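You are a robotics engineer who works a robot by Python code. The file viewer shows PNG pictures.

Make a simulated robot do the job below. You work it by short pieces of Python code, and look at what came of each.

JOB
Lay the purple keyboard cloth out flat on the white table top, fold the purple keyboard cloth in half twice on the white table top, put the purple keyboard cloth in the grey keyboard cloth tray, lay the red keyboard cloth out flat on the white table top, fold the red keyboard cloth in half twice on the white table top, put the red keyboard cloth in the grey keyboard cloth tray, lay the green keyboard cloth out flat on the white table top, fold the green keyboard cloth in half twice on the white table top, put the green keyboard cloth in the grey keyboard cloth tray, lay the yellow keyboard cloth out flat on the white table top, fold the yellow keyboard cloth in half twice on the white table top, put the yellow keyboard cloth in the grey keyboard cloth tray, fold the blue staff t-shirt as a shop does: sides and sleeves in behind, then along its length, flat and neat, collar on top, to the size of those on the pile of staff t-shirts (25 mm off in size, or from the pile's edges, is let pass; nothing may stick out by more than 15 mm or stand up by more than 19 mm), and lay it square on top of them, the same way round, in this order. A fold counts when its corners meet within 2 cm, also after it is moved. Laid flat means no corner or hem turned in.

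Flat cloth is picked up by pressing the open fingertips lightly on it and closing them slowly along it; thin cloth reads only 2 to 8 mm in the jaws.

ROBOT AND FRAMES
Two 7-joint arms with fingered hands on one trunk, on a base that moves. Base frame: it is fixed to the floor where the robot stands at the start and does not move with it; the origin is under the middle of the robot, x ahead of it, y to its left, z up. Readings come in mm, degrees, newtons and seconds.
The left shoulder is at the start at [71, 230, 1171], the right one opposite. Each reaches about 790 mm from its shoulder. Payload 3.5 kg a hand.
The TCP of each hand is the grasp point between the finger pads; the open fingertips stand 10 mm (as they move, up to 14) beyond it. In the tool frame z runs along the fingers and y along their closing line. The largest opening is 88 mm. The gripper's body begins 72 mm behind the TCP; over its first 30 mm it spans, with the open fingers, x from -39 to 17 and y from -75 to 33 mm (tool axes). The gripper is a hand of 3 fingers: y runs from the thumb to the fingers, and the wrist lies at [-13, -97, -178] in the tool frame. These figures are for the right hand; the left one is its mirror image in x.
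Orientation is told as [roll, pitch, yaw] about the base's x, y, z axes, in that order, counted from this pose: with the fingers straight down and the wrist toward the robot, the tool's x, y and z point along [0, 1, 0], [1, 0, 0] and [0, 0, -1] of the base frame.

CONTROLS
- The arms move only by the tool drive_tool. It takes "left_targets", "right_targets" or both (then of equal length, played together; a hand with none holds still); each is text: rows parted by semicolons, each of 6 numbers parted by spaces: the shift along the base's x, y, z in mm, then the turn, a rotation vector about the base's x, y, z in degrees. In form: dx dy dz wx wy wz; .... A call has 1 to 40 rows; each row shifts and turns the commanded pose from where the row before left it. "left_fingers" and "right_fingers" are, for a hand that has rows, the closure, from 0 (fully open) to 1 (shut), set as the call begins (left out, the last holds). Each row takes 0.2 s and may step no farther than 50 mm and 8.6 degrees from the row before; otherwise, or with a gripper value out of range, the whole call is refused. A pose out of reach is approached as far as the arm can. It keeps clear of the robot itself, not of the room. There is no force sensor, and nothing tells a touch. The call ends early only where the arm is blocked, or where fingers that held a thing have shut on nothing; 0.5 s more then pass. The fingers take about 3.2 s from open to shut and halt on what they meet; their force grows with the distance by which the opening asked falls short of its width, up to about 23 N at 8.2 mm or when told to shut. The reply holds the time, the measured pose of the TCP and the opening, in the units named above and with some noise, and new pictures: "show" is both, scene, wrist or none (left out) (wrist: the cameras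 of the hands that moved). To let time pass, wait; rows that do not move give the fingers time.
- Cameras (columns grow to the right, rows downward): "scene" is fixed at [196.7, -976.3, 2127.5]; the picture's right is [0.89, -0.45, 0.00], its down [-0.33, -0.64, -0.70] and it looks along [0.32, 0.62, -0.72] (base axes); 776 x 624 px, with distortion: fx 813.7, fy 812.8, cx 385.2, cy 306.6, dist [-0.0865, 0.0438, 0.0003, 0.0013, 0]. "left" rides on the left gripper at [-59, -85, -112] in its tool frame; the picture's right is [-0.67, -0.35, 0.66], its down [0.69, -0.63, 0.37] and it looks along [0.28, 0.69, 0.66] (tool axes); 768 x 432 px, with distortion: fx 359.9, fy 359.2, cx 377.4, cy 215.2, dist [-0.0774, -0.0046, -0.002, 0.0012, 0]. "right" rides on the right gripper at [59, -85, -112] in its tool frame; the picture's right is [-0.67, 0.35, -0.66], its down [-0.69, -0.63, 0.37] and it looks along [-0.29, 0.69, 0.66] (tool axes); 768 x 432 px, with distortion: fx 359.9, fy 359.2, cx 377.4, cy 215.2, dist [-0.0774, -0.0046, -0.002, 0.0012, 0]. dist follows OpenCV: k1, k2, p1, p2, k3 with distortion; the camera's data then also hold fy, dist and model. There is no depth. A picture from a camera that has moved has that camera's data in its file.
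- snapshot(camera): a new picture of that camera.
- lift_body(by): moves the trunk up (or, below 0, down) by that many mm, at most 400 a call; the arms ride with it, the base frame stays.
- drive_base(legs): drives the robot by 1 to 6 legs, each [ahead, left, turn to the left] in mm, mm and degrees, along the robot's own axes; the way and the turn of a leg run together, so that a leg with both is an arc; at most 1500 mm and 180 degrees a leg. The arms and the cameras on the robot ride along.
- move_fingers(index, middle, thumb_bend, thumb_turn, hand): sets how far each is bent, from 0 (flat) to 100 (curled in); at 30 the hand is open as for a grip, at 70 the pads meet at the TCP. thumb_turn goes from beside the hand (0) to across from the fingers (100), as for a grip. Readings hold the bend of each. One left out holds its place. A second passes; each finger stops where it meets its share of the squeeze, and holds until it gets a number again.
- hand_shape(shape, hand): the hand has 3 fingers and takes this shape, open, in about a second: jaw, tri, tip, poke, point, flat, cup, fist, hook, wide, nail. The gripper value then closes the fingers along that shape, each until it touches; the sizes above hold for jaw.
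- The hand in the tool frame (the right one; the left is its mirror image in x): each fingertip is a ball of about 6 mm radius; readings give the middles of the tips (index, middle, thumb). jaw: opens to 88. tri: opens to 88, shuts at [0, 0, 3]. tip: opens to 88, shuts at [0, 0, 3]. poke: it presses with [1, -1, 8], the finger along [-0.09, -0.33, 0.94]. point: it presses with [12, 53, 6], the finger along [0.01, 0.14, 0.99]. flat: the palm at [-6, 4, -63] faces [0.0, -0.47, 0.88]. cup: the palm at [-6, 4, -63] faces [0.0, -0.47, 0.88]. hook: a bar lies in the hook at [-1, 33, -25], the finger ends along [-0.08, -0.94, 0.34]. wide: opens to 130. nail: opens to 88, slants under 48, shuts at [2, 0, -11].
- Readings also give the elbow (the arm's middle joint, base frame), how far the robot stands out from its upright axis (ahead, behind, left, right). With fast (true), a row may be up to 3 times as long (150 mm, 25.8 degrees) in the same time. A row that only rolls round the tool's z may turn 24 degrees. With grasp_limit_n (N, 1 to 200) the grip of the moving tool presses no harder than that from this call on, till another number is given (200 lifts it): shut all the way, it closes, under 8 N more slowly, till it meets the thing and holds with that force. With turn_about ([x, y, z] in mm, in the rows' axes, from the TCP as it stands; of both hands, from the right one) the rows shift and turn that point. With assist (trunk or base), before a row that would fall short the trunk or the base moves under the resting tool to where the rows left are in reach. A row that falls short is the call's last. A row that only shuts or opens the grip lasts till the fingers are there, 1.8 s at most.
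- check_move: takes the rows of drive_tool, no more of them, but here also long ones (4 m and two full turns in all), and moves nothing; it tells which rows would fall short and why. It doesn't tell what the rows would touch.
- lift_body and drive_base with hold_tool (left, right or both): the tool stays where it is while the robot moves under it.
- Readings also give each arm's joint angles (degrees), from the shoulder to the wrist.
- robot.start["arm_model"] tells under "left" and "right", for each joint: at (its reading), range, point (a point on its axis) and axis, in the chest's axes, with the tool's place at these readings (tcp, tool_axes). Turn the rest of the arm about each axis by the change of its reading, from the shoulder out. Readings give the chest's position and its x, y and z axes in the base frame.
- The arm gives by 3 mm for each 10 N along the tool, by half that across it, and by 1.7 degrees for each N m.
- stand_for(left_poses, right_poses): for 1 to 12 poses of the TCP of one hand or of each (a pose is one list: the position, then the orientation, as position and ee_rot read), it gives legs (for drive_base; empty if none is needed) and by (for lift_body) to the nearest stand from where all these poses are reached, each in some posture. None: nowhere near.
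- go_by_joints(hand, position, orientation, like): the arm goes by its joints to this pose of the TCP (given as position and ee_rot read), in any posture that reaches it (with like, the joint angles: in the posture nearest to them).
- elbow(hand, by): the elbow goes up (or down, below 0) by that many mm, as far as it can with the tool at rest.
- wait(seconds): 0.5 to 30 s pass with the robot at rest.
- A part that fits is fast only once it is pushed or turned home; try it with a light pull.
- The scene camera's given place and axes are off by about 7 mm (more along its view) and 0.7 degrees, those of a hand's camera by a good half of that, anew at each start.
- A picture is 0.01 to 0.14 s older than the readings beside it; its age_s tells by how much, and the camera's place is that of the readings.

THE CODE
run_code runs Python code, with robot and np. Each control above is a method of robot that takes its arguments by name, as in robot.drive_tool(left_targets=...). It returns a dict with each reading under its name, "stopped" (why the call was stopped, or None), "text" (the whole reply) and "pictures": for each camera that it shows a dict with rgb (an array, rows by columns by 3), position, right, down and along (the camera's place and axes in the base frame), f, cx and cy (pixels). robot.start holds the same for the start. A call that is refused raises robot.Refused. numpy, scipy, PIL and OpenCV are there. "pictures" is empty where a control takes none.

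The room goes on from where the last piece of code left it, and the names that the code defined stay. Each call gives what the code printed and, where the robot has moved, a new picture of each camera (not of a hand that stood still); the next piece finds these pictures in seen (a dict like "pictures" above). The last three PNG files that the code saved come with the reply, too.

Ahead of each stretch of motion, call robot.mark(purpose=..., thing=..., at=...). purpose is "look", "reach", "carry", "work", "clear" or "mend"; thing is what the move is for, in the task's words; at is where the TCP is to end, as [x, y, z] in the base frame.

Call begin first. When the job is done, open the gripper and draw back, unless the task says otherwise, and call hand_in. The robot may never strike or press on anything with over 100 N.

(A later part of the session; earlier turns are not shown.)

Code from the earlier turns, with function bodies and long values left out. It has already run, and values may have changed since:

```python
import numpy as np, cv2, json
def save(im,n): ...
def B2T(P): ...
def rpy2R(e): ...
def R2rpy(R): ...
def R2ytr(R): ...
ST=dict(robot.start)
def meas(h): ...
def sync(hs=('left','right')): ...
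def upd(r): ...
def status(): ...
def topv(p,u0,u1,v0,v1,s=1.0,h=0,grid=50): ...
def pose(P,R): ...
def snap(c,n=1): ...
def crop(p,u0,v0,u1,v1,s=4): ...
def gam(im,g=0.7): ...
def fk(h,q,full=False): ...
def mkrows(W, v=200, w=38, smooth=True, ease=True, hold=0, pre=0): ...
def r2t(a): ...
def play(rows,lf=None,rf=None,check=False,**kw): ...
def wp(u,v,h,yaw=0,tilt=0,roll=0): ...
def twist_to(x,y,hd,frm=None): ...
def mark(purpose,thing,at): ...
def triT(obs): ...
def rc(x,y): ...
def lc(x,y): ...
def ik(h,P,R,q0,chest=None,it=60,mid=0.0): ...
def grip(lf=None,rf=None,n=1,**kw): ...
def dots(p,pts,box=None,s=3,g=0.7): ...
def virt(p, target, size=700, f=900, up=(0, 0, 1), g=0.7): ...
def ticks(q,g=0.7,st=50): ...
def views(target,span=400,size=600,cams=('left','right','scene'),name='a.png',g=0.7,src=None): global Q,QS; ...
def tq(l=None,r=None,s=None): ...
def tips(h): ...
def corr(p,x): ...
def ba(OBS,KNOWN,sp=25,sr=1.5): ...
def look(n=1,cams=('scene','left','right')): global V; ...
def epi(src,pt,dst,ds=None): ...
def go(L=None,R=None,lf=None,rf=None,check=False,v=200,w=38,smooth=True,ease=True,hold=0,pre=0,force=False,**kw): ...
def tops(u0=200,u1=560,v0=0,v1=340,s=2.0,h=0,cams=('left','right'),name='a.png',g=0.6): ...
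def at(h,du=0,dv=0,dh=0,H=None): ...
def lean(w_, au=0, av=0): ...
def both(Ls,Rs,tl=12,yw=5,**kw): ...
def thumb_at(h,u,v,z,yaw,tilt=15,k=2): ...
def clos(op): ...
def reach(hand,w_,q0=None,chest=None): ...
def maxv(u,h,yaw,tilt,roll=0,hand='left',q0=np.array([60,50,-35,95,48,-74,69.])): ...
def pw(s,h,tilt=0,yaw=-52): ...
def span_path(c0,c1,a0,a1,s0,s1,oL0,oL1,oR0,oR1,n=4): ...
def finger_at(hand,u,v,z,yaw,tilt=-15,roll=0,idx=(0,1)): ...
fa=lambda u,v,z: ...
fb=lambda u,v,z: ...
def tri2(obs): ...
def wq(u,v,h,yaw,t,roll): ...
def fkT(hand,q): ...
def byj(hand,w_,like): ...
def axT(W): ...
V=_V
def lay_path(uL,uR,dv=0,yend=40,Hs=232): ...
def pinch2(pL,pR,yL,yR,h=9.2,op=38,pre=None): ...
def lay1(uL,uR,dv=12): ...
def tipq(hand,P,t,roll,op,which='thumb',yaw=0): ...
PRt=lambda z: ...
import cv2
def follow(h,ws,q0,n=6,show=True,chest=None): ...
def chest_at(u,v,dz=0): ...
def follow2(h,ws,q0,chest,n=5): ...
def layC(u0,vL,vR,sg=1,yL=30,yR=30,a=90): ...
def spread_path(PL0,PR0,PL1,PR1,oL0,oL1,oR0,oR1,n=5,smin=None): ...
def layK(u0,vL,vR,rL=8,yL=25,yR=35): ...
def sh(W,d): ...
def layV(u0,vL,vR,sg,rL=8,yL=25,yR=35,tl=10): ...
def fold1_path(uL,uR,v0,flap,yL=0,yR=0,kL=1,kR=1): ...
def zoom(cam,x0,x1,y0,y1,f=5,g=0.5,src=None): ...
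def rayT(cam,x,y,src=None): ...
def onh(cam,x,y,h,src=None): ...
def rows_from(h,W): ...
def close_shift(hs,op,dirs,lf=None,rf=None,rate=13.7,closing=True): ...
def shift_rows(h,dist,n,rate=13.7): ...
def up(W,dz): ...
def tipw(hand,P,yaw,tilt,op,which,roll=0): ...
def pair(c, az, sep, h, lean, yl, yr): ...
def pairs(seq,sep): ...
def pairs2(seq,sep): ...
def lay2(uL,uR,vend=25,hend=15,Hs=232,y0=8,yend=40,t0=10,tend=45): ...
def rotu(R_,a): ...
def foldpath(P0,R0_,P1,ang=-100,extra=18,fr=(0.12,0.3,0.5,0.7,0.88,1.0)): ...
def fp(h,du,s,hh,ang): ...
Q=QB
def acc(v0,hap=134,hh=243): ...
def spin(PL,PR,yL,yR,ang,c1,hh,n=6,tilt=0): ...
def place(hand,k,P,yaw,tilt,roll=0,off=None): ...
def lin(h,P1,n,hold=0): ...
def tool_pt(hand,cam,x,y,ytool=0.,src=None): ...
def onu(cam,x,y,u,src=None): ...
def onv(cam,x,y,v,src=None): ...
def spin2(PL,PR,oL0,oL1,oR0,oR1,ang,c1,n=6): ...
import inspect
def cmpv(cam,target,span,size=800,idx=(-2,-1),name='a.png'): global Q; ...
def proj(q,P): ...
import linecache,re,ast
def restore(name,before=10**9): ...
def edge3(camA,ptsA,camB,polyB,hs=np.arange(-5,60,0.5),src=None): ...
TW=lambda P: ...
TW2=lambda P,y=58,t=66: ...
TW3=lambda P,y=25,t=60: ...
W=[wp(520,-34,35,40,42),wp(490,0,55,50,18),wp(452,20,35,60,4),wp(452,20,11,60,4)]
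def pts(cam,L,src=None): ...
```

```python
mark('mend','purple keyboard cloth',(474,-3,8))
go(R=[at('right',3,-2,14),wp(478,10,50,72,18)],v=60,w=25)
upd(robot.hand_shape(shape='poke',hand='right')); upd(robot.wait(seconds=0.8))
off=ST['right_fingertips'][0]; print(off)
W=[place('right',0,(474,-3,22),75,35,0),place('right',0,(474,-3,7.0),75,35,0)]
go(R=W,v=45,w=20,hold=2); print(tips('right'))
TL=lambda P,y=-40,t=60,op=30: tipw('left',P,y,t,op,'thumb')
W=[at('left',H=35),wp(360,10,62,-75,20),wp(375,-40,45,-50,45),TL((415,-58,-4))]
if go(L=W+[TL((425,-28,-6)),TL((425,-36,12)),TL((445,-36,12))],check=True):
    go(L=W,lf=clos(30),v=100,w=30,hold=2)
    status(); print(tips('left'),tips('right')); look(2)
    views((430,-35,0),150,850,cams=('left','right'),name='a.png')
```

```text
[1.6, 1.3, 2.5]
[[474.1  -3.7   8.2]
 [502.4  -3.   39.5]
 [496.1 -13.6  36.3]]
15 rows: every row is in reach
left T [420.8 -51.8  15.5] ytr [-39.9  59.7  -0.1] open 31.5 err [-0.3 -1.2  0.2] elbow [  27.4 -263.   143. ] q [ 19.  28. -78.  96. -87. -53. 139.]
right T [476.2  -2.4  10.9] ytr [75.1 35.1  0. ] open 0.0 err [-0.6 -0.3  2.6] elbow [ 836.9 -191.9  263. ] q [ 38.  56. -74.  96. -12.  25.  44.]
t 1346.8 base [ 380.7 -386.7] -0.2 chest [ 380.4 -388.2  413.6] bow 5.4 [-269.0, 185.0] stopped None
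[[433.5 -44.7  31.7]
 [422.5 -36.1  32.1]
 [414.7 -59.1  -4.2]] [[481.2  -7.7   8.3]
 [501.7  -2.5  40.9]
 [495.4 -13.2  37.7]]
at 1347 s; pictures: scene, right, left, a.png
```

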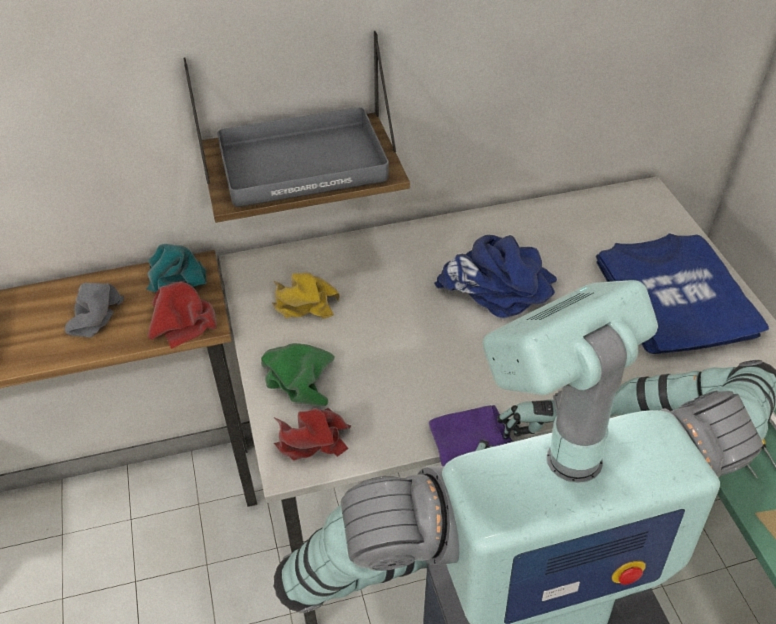

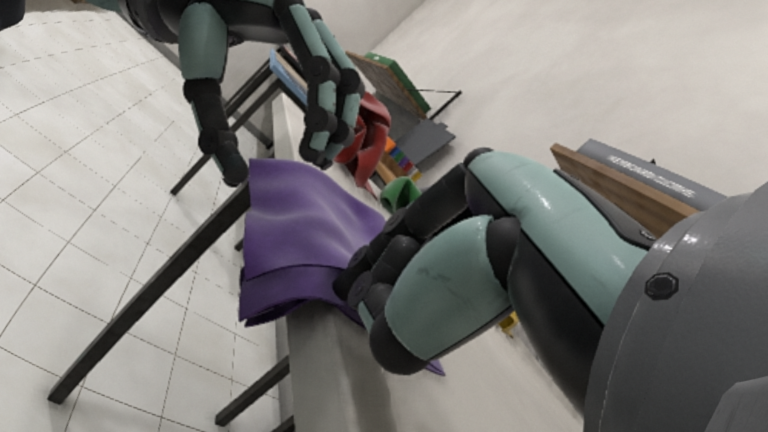

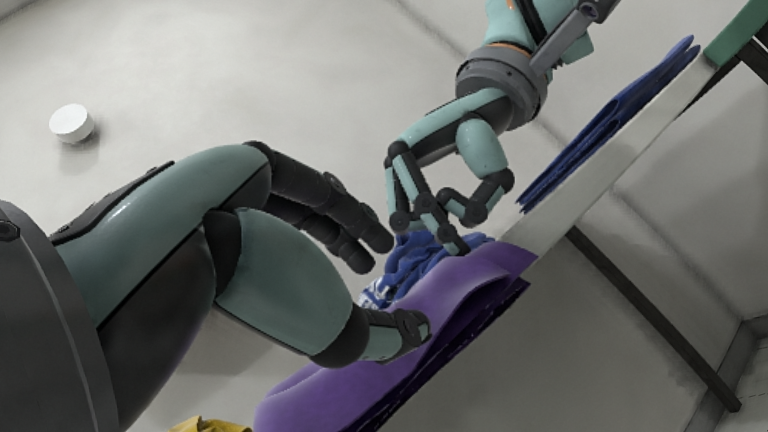

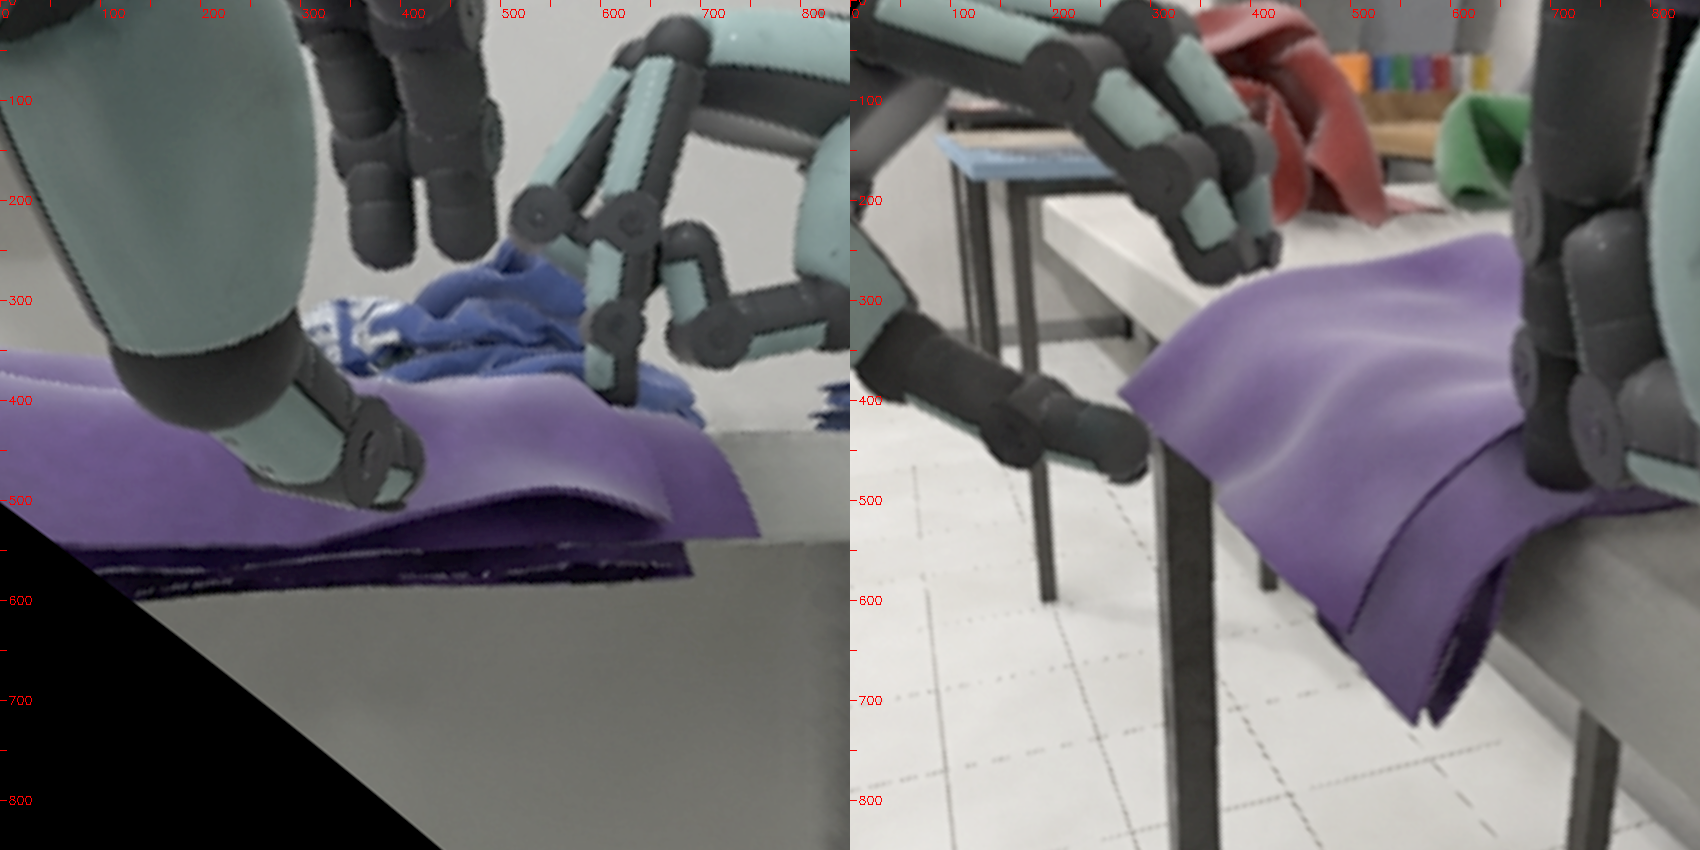

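```python
print('L4',tq(l=(670,522),r=(500,635))); print('L3',tq(l=(760,537),r=(567,727))); print('L1',tq(l=(692,574),r=(585,727)))
edge3('left',[(620,502),(545,487),(460,505),(380,528),(300,545),(100,545)],'right',[(270,390),(310,430),(365,490),(420,555),(465,605),(500,635)],hs=np.arange(-25,10,0.1))
print(tips('right'))
save(np.hstack([gam(topv(V['scene'],280,540,-60,130,3.0,5),0.7)]),'a.png')
```

```text
L4 (array([475.5, -40.6, -17.2]), [0.8, 0.8])
L3 (array([495. , -40.4, -20.3]), [1.2, 1.2])
L1 (array([485.5, -32.1, -28.2]), [1.1, 1.1])
(620, 502) [463.5 -44.2 -13.7] 1.8
(545, 487) [448.2 -45.6 -10.7] 3.3
(460, 505) [432.9 -44.9 -13.5] 2.9
(380, 528) [420.  -41.3 -17.3] 1.2
(300, 545) [406.7 -40.1 -19.8] 1.2
(100, 545) [375.5 -41.1 -18.6] 1.5
[[481.2  -7.7   8.3]
 [501.7  -2.5  40.9]
 [495.4 -13.2  37.7]]
at 1347 s; pictures: a.png
```

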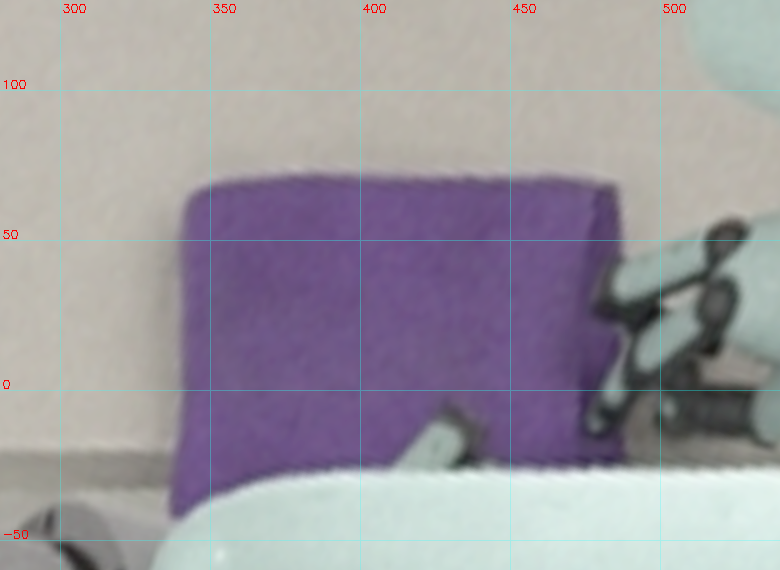

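```python
W=[TL((438,-57,-17.5)),TL((444,-42,-18)),TL((447,-31,-13)),TL((447,-35,-1))]
mark('mend','purple keyboard cloth',W[-1])
go(L=W[:1],v=40); go(L=W[1:],v=18,hold=2)
status(); print(tips('left'),tips('right')); look(2)
views((450,-35,0),130,850,cams=('left','right'),name='a.png')
```

```text
left T [452.8 -28.6  18.9] ytr [-40.   59.6   0. ] open 31.5 err [-0.3 -0.9  0.6] elbow [  56.8 -247.6  137. ] q [ 22.  23. -76.  91. -85. -51. 137.]
right T [476.8  -2.1  11.1] ytr [75.1 35.1  0. ] open 0.0 err [-0.  -0.   2.8] elbow [ 836.9 -191.9  263. ] q [ 38.  56. -74.  97. -12.  25.  44.]
t 1351.2 base [ 380.8 -386.7] -0.2 chest [ 380.9 -388.   413.6] bow 5.4 [-269.0, 185.0] stopped None
[[465.5 -21.4  35.1]
 [454.6 -12.8  35.5]
 [446.7 -35.9  -0.8]] [[481.8  -7.5   8.5]
 [502.3  -2.3  41.1]
 [496.6 -12.3  37. ]]
at 1351 s; pictures: scene, left, a.png
```

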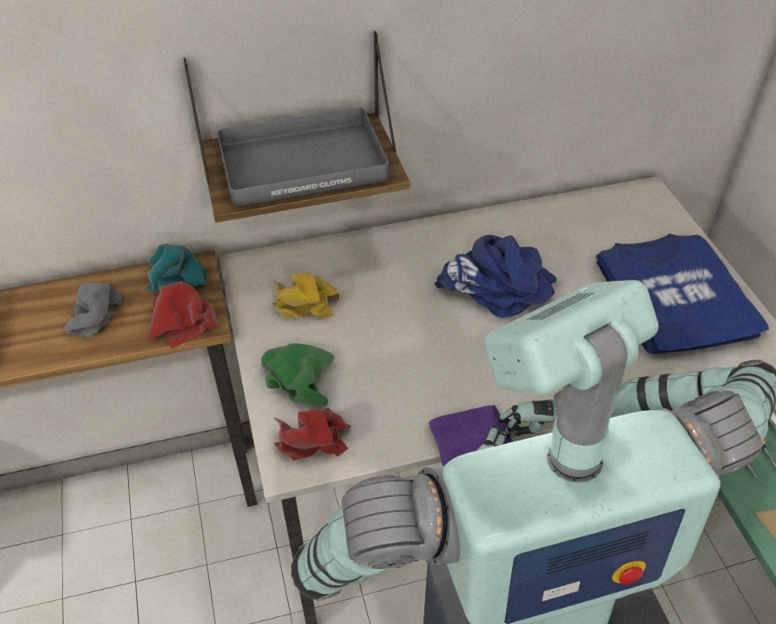

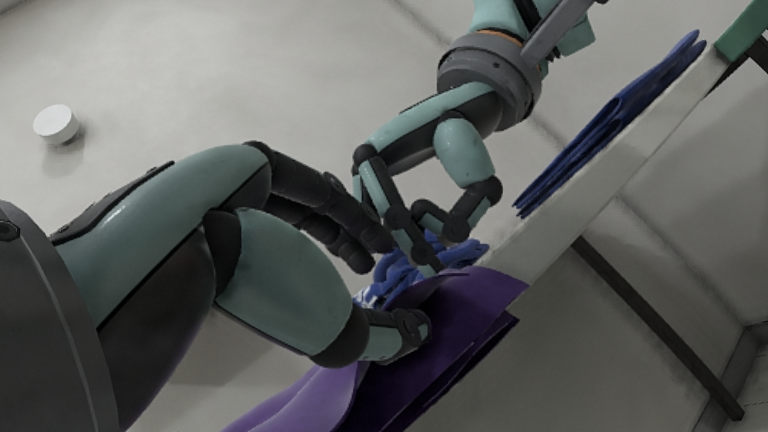

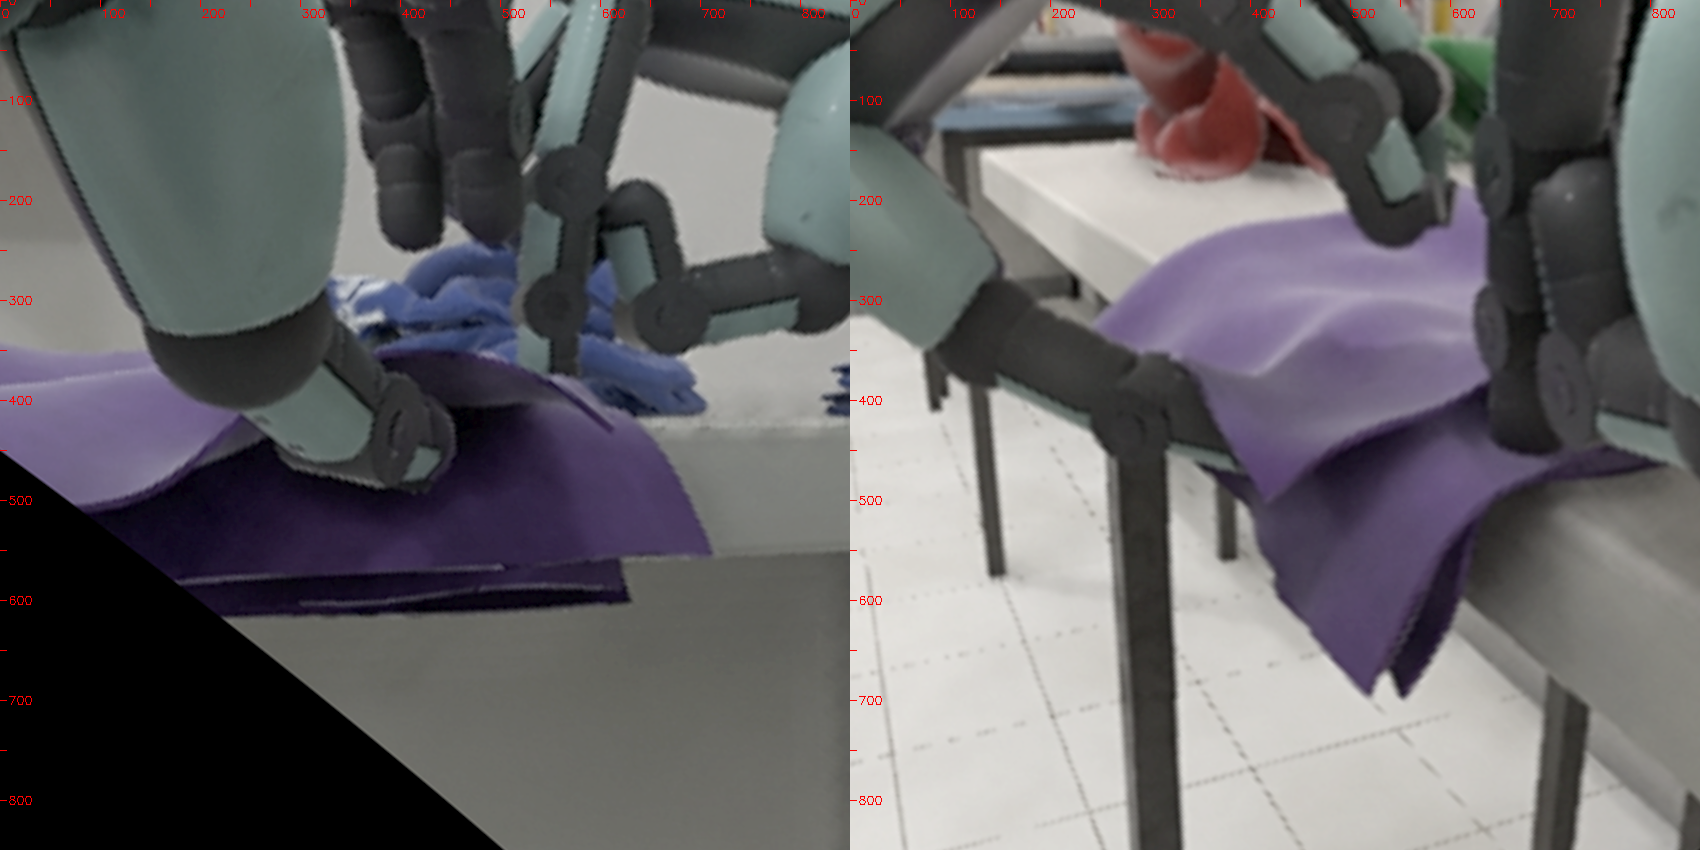

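```python
play({'left':shift_rows('left',-14,10,rate=11)},1.0,grasp_limit_n=6); print(tips('left')); look(1)
mark('mend','purple keyboard cloth',at('left',18,-2,-6))
go(L=[at('left',10,-1,-2),at('left',18,-2,-6)],v=12,hold=2)
status(); print(tips('left'),tips('right')); look(2)
QQ=cmpv('right',(450,-25,0),170,850)
views((430,-30,0),190,850,cams=('left','scene'),name='b.png')
```

```text
[[457.7 -33.7  10.2]
 [445.2 -24.6   5.4]
 [451.1 -33.3   0.8]]
left T [466.4 -35.5   0.3] ytr [-40.   59.6   0.1] open 0.0 err [-0.2 -0.4  0.1] elbow [  74.9 -251.   131. ] q [ 22.  19. -78.  85. -88. -53. 141.]
right T [477.   -2.7  10.5] ytr [75.1 35.1 -0.1] open 0.0 err [ 0.2 -0.6  2.2] elbow [ 836.9 -191.9  263. ] q [ 38.  56. -74.  96. -12.  25.  44.]
t 1357.0 base [ 380.8 -386.7] -0.2 chest [ 381.  -388.5  413.6] bow 5.4 [-269.0, 185.0] stopped None
[[475.4 -34.9   3.4]
 [462.1 -27.8  -1.7]
 [468.8 -34.5  -6. ]] [[480.3  -6.2   7.7]
 [502.5  -2.9  40.5]
 [496.8 -12.9  36.4]]
at 1357 s; pictures: scene, left, a.png, b.png
```

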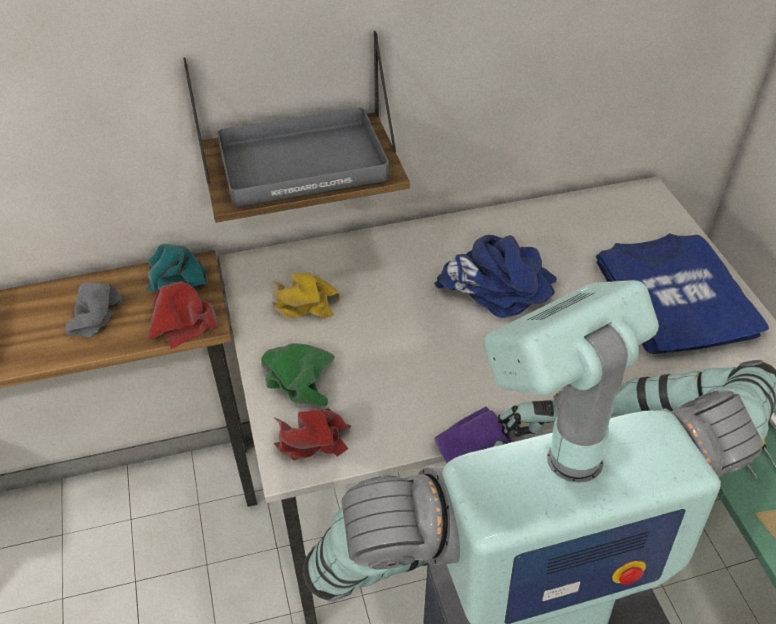

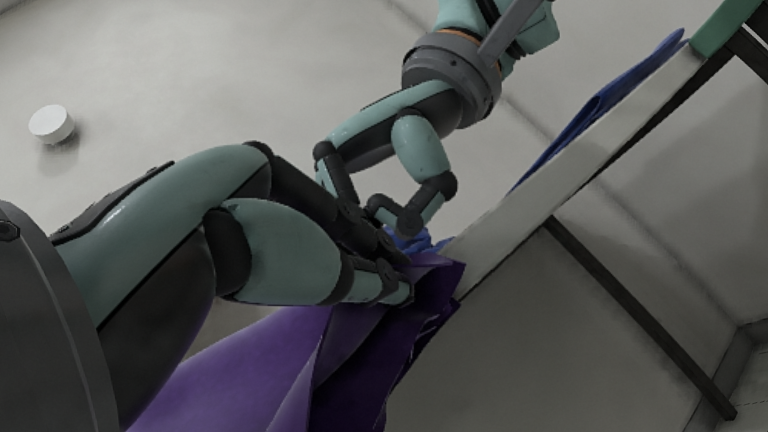

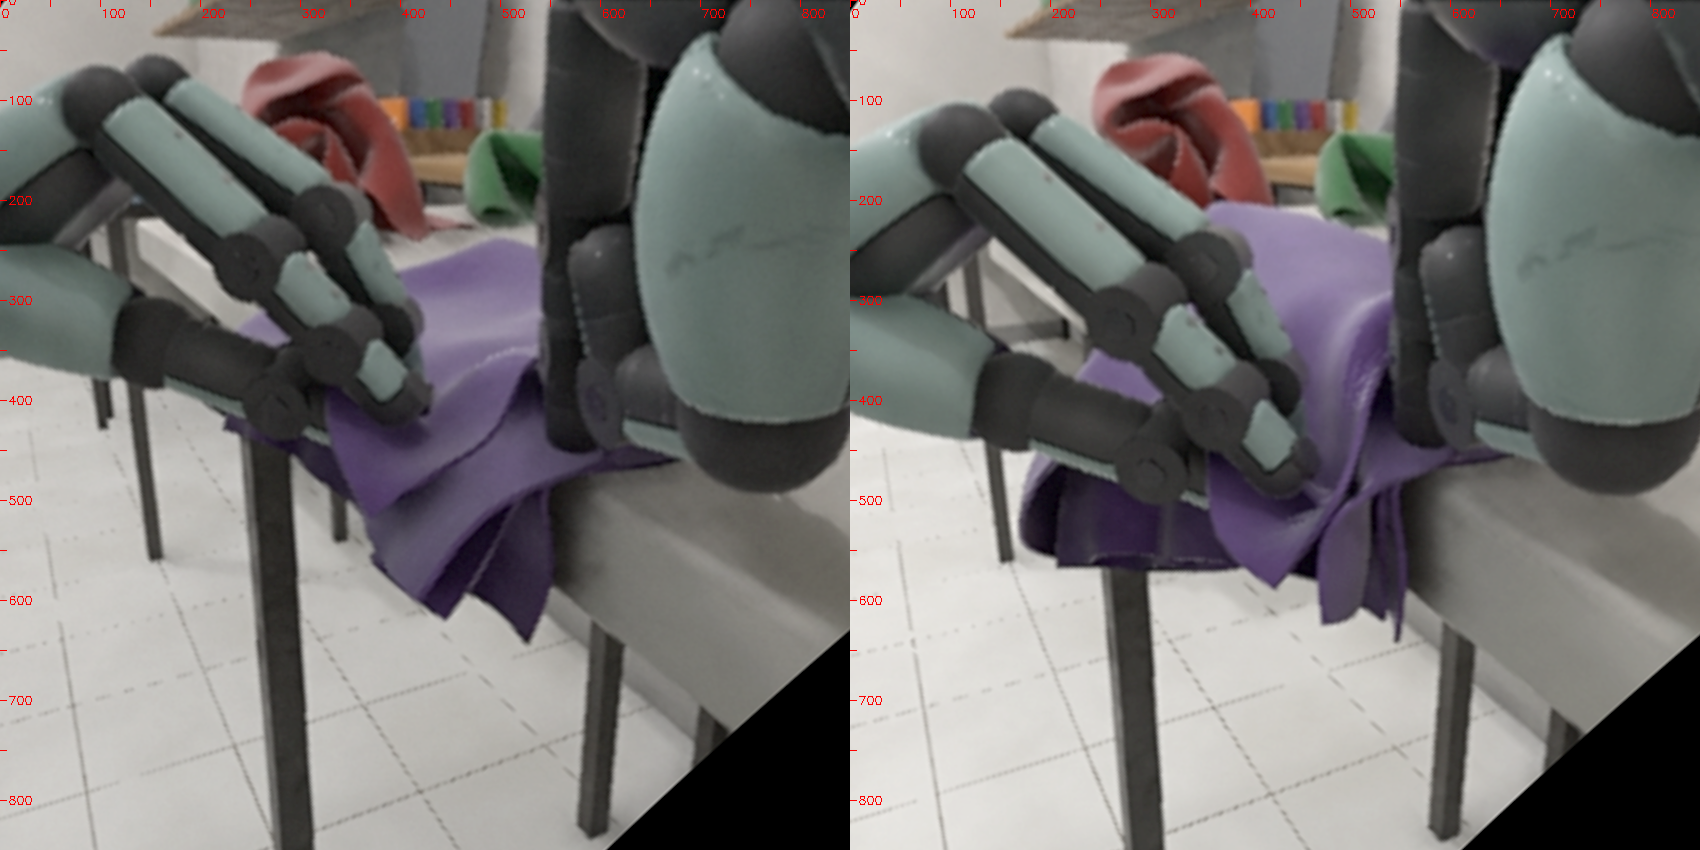

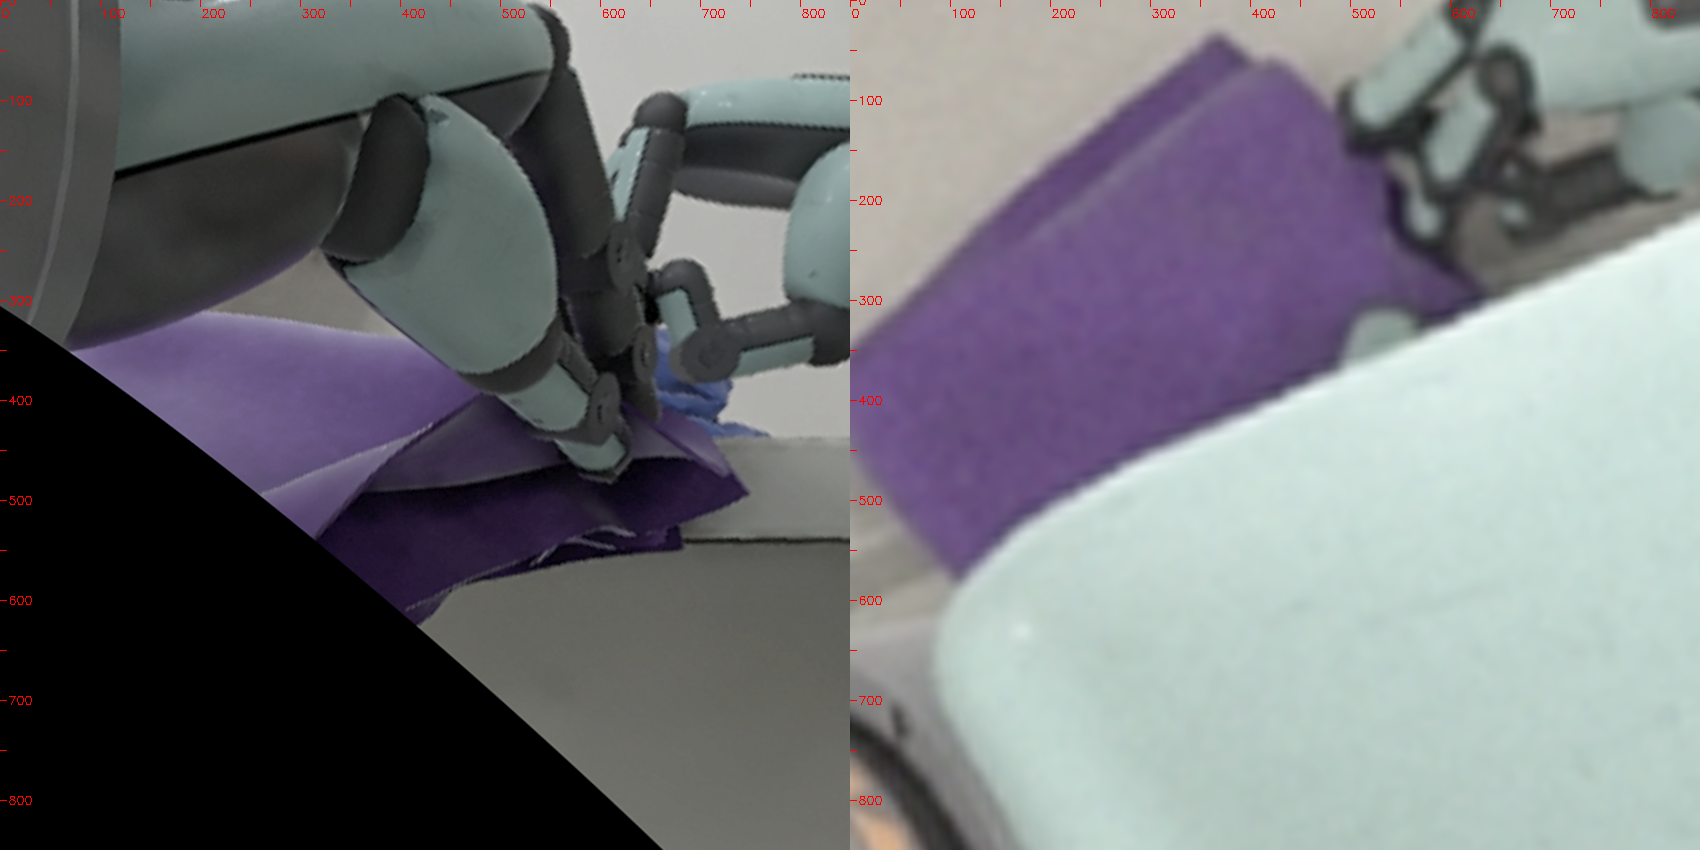

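```python
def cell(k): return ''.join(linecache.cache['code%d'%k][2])
ks=sorted(int(k[4:]) for k in linecache.cache if re.fullmatch(r'code\d+',k))
print(len(ks),ks[-1])
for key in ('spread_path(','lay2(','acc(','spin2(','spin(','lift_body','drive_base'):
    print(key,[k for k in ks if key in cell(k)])
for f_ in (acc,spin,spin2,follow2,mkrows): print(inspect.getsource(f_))
```

```text
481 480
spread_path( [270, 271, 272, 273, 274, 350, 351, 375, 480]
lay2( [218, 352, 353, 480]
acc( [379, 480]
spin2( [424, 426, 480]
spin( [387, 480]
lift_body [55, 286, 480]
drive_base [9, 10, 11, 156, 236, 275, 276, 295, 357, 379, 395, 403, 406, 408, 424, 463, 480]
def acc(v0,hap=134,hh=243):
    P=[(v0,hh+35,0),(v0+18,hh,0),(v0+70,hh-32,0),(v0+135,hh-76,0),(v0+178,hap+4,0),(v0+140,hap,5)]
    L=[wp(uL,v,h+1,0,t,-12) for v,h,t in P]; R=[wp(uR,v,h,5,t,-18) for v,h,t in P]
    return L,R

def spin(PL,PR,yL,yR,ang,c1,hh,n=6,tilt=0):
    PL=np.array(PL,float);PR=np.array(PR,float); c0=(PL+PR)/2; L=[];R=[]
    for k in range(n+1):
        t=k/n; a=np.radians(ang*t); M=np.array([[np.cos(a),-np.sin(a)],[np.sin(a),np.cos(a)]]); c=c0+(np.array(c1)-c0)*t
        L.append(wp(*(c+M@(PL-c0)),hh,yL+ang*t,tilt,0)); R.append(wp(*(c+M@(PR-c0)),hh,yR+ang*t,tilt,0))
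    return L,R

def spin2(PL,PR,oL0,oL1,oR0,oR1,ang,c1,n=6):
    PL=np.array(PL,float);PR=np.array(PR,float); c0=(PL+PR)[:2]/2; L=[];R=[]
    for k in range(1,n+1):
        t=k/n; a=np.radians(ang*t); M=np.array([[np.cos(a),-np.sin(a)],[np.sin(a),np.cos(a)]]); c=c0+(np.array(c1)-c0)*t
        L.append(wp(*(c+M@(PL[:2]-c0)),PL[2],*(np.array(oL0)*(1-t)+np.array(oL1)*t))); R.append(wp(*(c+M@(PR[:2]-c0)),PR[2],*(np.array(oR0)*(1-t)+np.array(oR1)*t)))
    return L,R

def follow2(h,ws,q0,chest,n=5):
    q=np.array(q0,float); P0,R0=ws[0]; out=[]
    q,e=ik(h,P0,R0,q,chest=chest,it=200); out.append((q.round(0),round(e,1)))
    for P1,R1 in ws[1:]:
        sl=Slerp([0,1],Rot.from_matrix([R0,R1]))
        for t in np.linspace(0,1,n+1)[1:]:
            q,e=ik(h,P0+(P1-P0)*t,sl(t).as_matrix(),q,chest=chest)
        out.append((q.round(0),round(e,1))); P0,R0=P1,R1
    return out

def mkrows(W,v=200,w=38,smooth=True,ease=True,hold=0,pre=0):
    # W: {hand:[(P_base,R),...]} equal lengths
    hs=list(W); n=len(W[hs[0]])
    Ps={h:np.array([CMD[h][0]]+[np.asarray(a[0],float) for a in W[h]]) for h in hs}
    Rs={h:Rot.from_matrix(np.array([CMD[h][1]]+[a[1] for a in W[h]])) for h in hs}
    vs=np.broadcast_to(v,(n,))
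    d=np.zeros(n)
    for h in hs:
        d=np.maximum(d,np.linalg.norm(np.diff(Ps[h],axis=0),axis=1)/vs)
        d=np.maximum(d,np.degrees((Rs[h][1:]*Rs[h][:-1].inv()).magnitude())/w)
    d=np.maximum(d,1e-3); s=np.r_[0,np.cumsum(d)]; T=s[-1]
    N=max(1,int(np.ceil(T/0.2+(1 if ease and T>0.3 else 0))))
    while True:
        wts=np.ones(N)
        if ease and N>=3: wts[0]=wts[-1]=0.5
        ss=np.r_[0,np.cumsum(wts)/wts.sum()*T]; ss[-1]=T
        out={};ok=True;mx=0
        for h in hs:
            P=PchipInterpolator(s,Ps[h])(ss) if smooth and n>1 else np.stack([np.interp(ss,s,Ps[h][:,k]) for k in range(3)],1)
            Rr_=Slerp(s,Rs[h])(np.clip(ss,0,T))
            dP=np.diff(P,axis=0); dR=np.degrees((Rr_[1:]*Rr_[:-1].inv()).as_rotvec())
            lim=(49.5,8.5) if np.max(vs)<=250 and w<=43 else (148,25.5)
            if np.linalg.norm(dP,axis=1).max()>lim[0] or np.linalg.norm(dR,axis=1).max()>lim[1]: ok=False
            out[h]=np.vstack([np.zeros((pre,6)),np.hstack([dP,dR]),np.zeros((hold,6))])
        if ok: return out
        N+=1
at 1357 s; pictures: none, as the robot has not moved
```

```python
mark('mend','purple keyboard cloth',(350,160,420))
play({'left':np.zeros((2,6))},1.0,grasp_limit_n=200)
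go(R=[at('right',3,0,14),wp(540,10,70,60,20,20)],v=90,w=30)
upd(robot.hand_shape(shape='jaw',hand='right'))
L=[wp(455,-15,60,-35,45),wp(410,60,200,-20,20,-5),wp(360,150,350,-5,5,-8),wp(350,160,425,0,0,-8)]
R=[wp(550,20,90,50,15,35),wp(550,50,110,35,5,55),wp(530,90,120,20,0,72),wp(520,100,120,20,0,78)]
if go(L=L,R=R,check=True):
    go(L=L,R=R,rf=clos(34),v=150,hold=5); upd(robot.wait(seconds=1.5))
    status(); look(2); views((350,160,230),520,600,name='a.png')
```

```text
14 rows: every row is in reach
left T [350.  159.3 425.6] ytr [-0.   0.1 -7.8] open 0.0 err [ 0.  -0.7  0.6] elbow [116.1 -27.8 411. ] q [  86.   26.  -28.   90.  100. -142.  113.]
right T [519.4  99.3 119.7] ytr [20.1 -0.  77.9] open 33.5 err [-0.6 -0.7 -0.3] elbow [ 818.9 -120.1  341. ] q [ 63.  58. -96.  78.  17.  53. 106.]
t 1369.0 base [ 380.8 -386.7] -0.2 chest [ 381.3 -385.7  413. ] bow 5.5 [-269.0, 185.0] stopped None
at 1370 s; pictures: scene, right, left, a.png
```

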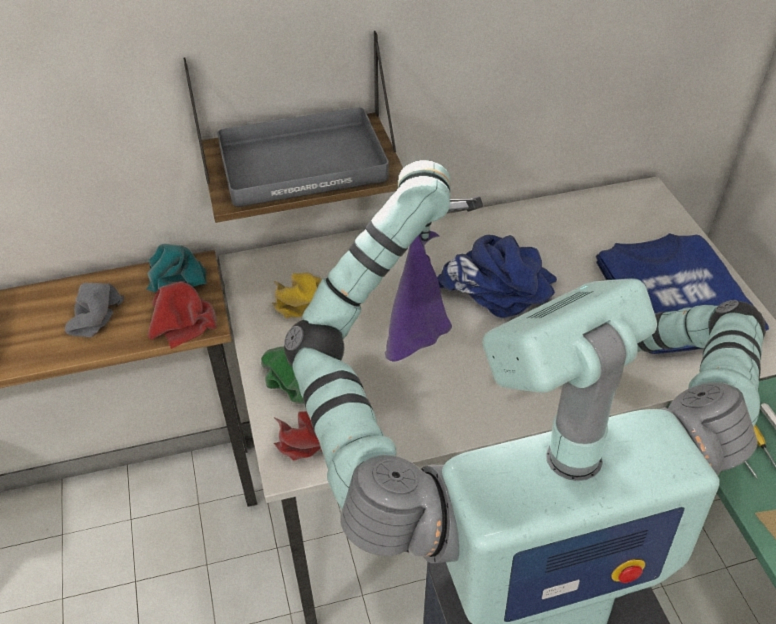

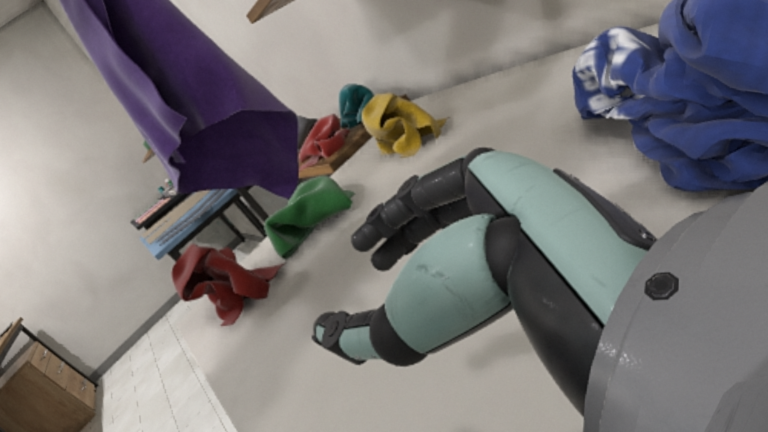

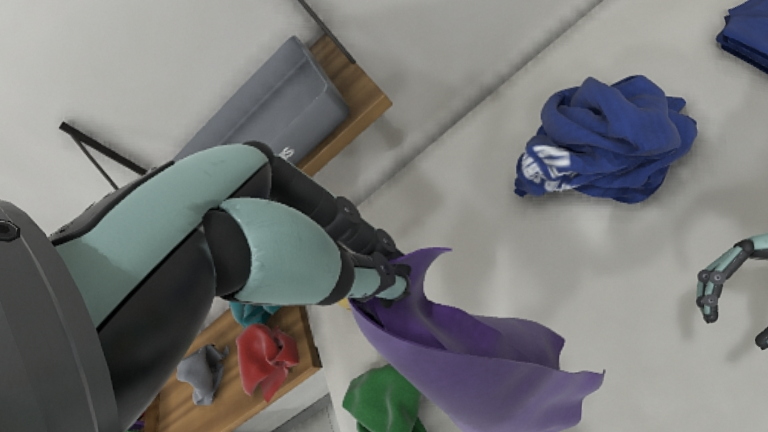

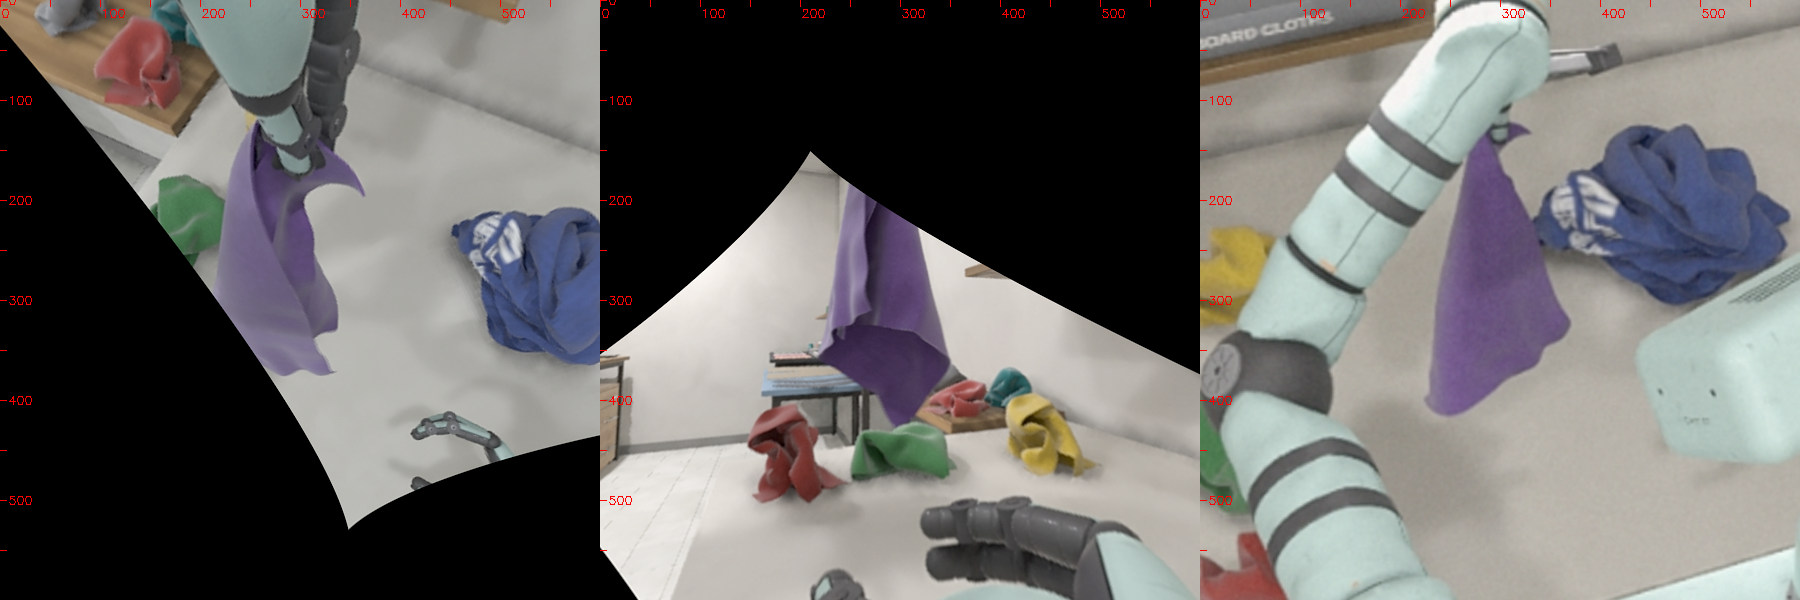

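```python
look(2); views((350,140,150),260,600,name='a.png')
```

```text
at 1371 s; pictures: a.png
```

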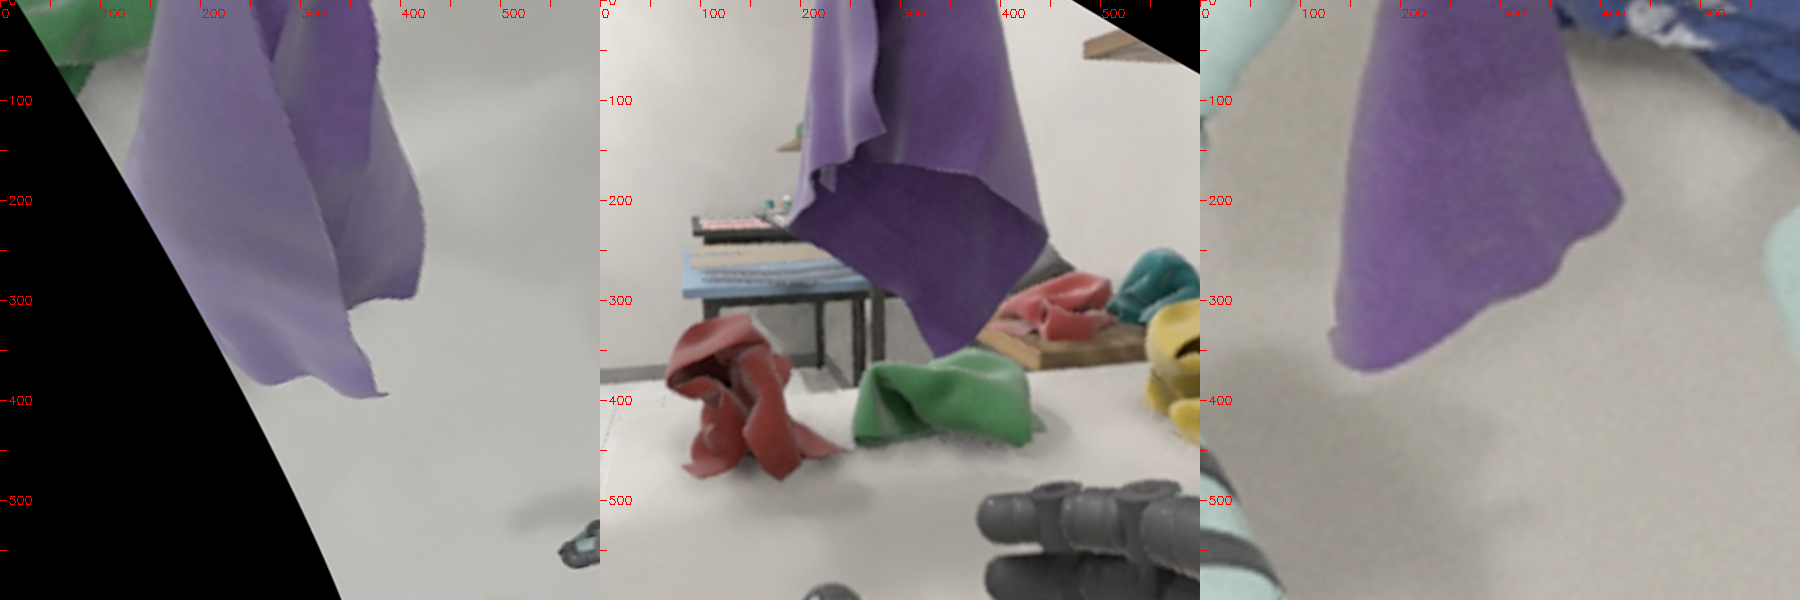

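```python
print(tq(l=(388,395),r=(285,132),s=(423,200)))
edge3('right',[(275,100),(278,50),(277,10)],'left',[(388,395),(365,360),(345,310),(330,230),(300,160),(275,80)],hs=np.arange(140,240,0.5))
edge3('right',[(258,145),(250,157),(215,168)],'left',[(388,395),(365,397),(340,388),(310,375),(265,385),(235,360)],hs=np.arange(120,200,0.5))
```

```text
(array([399.9, 118.5, 217.6]), [3.3, 1.1, 2.9])
(275, 100) [395.7 117.2 228.5] 0.0
(278, 50) [427.  110.  239.5] 79.4
(277, 10) [475.9  96.6 239.5] 241.9
(258, 145) [673.8  44.5 199.5] 869.3
(250, 157) [690.2  41.1 199.5] 928.3
(215, 168) [734.1  35.8 199.5] 1085.2
at 1371 s; pictures: none, as the robot has not moved
```

```python
print(tq(l=(388,395),r=(285,132)), tq(r=(285,132),s=(423,200)), tq(r=(335,358),s=(130,335)))
for hh in (140,160,180,200,220): print(hh,onh('left',388,395,hh,Q).round(0),onh('scene',423,200,hh,Q).round(0))
for u_ in (300,340,380,420): print(u_,onu('right',285,132,u_,Q).round(0),onu('right',232,190,u_,Q).round(0))
save(cv2.resize(gam(V['left']['rgb'][200:432,320:660],0.7),None,fx=3,fy=3,interpolation=cv2.INTER_CUBIC),'a.png')
save(cv2.resize(gam(V['right']['rgb'][0:232,40:380],0.6),None,fx=3,fy=3,interpolation=cv2.INTER_CUBIC),'b.png')
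```

```text
(array([402.5, 117.4, 217.1]), [1.5, 1.5]) (array([397.7, 120.2, 217.7]), [0.0, 0.0]) (array([284.1, 180.5, 105.8]), [0.8, 0.8])
140 [404. 127. 140.] [424. 186. 140.]
160 [403. 124. 160.] [417. 169. 160.]
180 [403. 121. 180.] [411. 152. 180.]
200 [402. 118. 200.] [404. 135. 200.]
220 [402. 116. 220.] [397. 118. 220.]
300 [300. 148. 224.] [300. 121. 197.]
340 [340. 136. 222.] [340. 113. 197.]
380 [380. 125. 219.] [380. 105. 198.]
420 [420. 114. 216.] [420.  97. 198.]
at 1371 s; pictures: a.png, b.png
```

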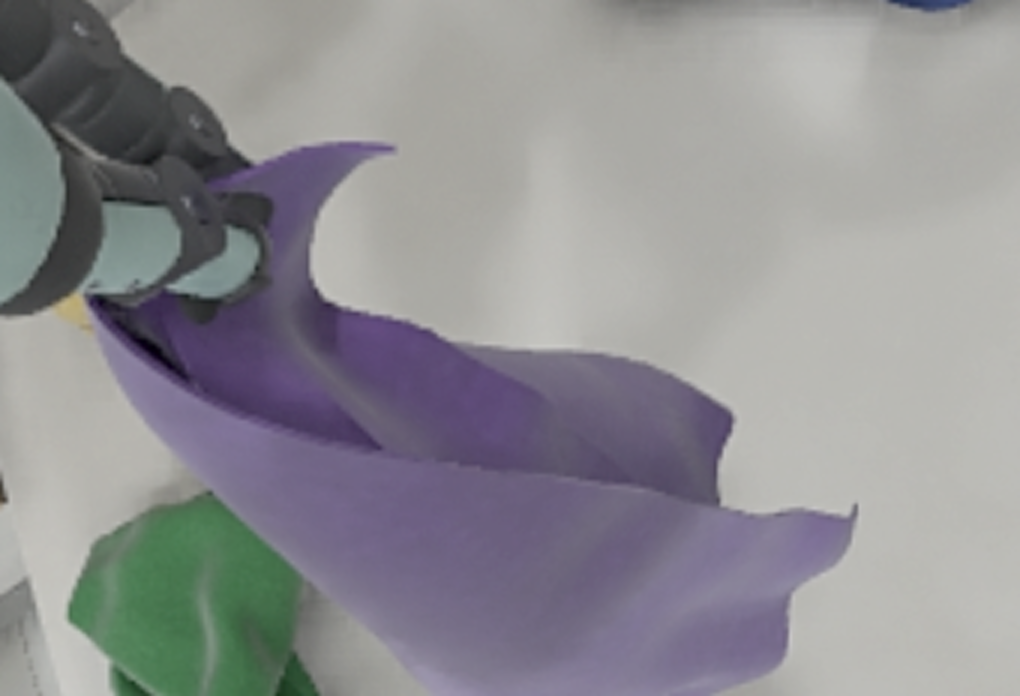

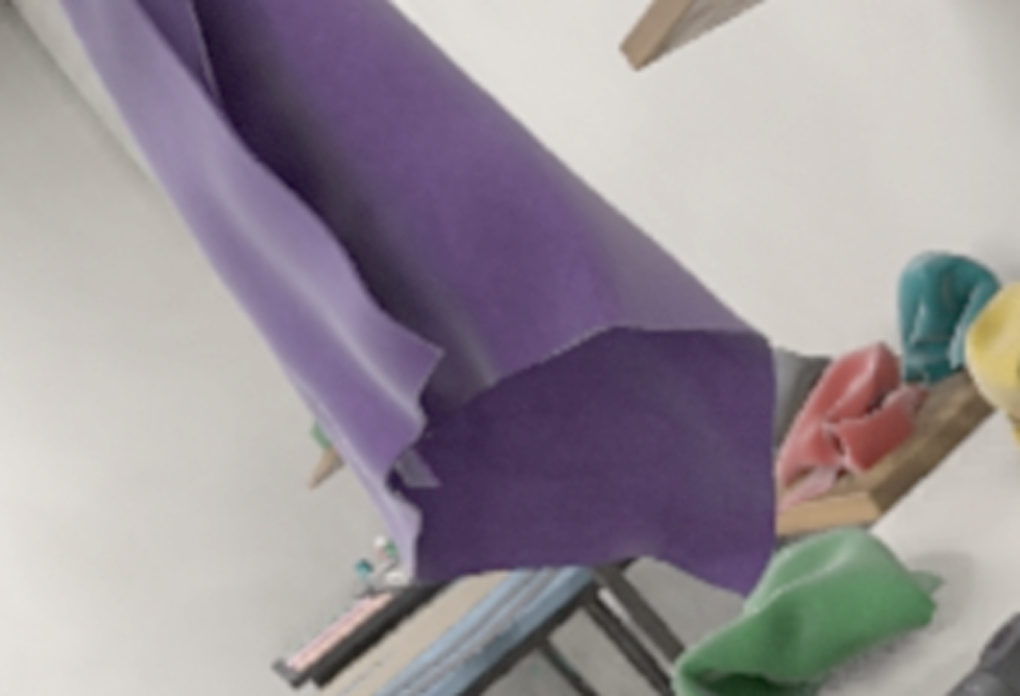

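```python
pts('left',[(388,395,217),(365,397,212),(340,388,208),(310,375,205),(265,385,200),(365,360,232),(345,310,255)])
g0=wp(432,122,222,8,0,80)
mark('mend','purple keyboard cloth',(382,116,226))
if go(R=[wp(490,115,190,14,0,80),g0,wp(380,115,226,8,0,80)],check=True):
    go(R=[wp(490,115,190,14,0,80),g0],v=130,hold=2); look(2); status(); views((385,116,222),140,600,name='a.png')
```

```text
(388, 395, 217) [402.1 116.  217. ]
(365, 397, 212) [395.6 111.6 212. ]
(340, 388, 208) [386.2 110.  208. ]
(310, 375, 205) [374.3 108.5 205. ]
(265, 385, 200) [361.9  97.  200. ]
(365, 360, 232) [388.9 119.9 232. ]
(345, 310, 255) [375.6 126.5 255. ]
6 rows: every row is in reach
left T [350.  159.3 425.6] ytr [-0.   0.1 -7.8] open 0.0 err [ 0.  -0.7  0.6] elbow [116.1 -27.8 411. ] q [  86.   26.  -28.   90.  100. -142.  113.]
right T [432.  121.1 221.8] ytr [ 8.1 -0.1 80. ] open 33.5 err [-0.  -0.9 -0.2] elbow [ 826.4 -126.7  344. ] q [ 60.  60. -75. 101.  45.  14. 103.]
t 1373.4 base [ 380.8 -386.7] -0.2 chest [ 381.2 -385.7  413. ] bow 5.5 [-269.0, 185.0] stopped None
at 1374 s; pictures: scene, right, a.png
```

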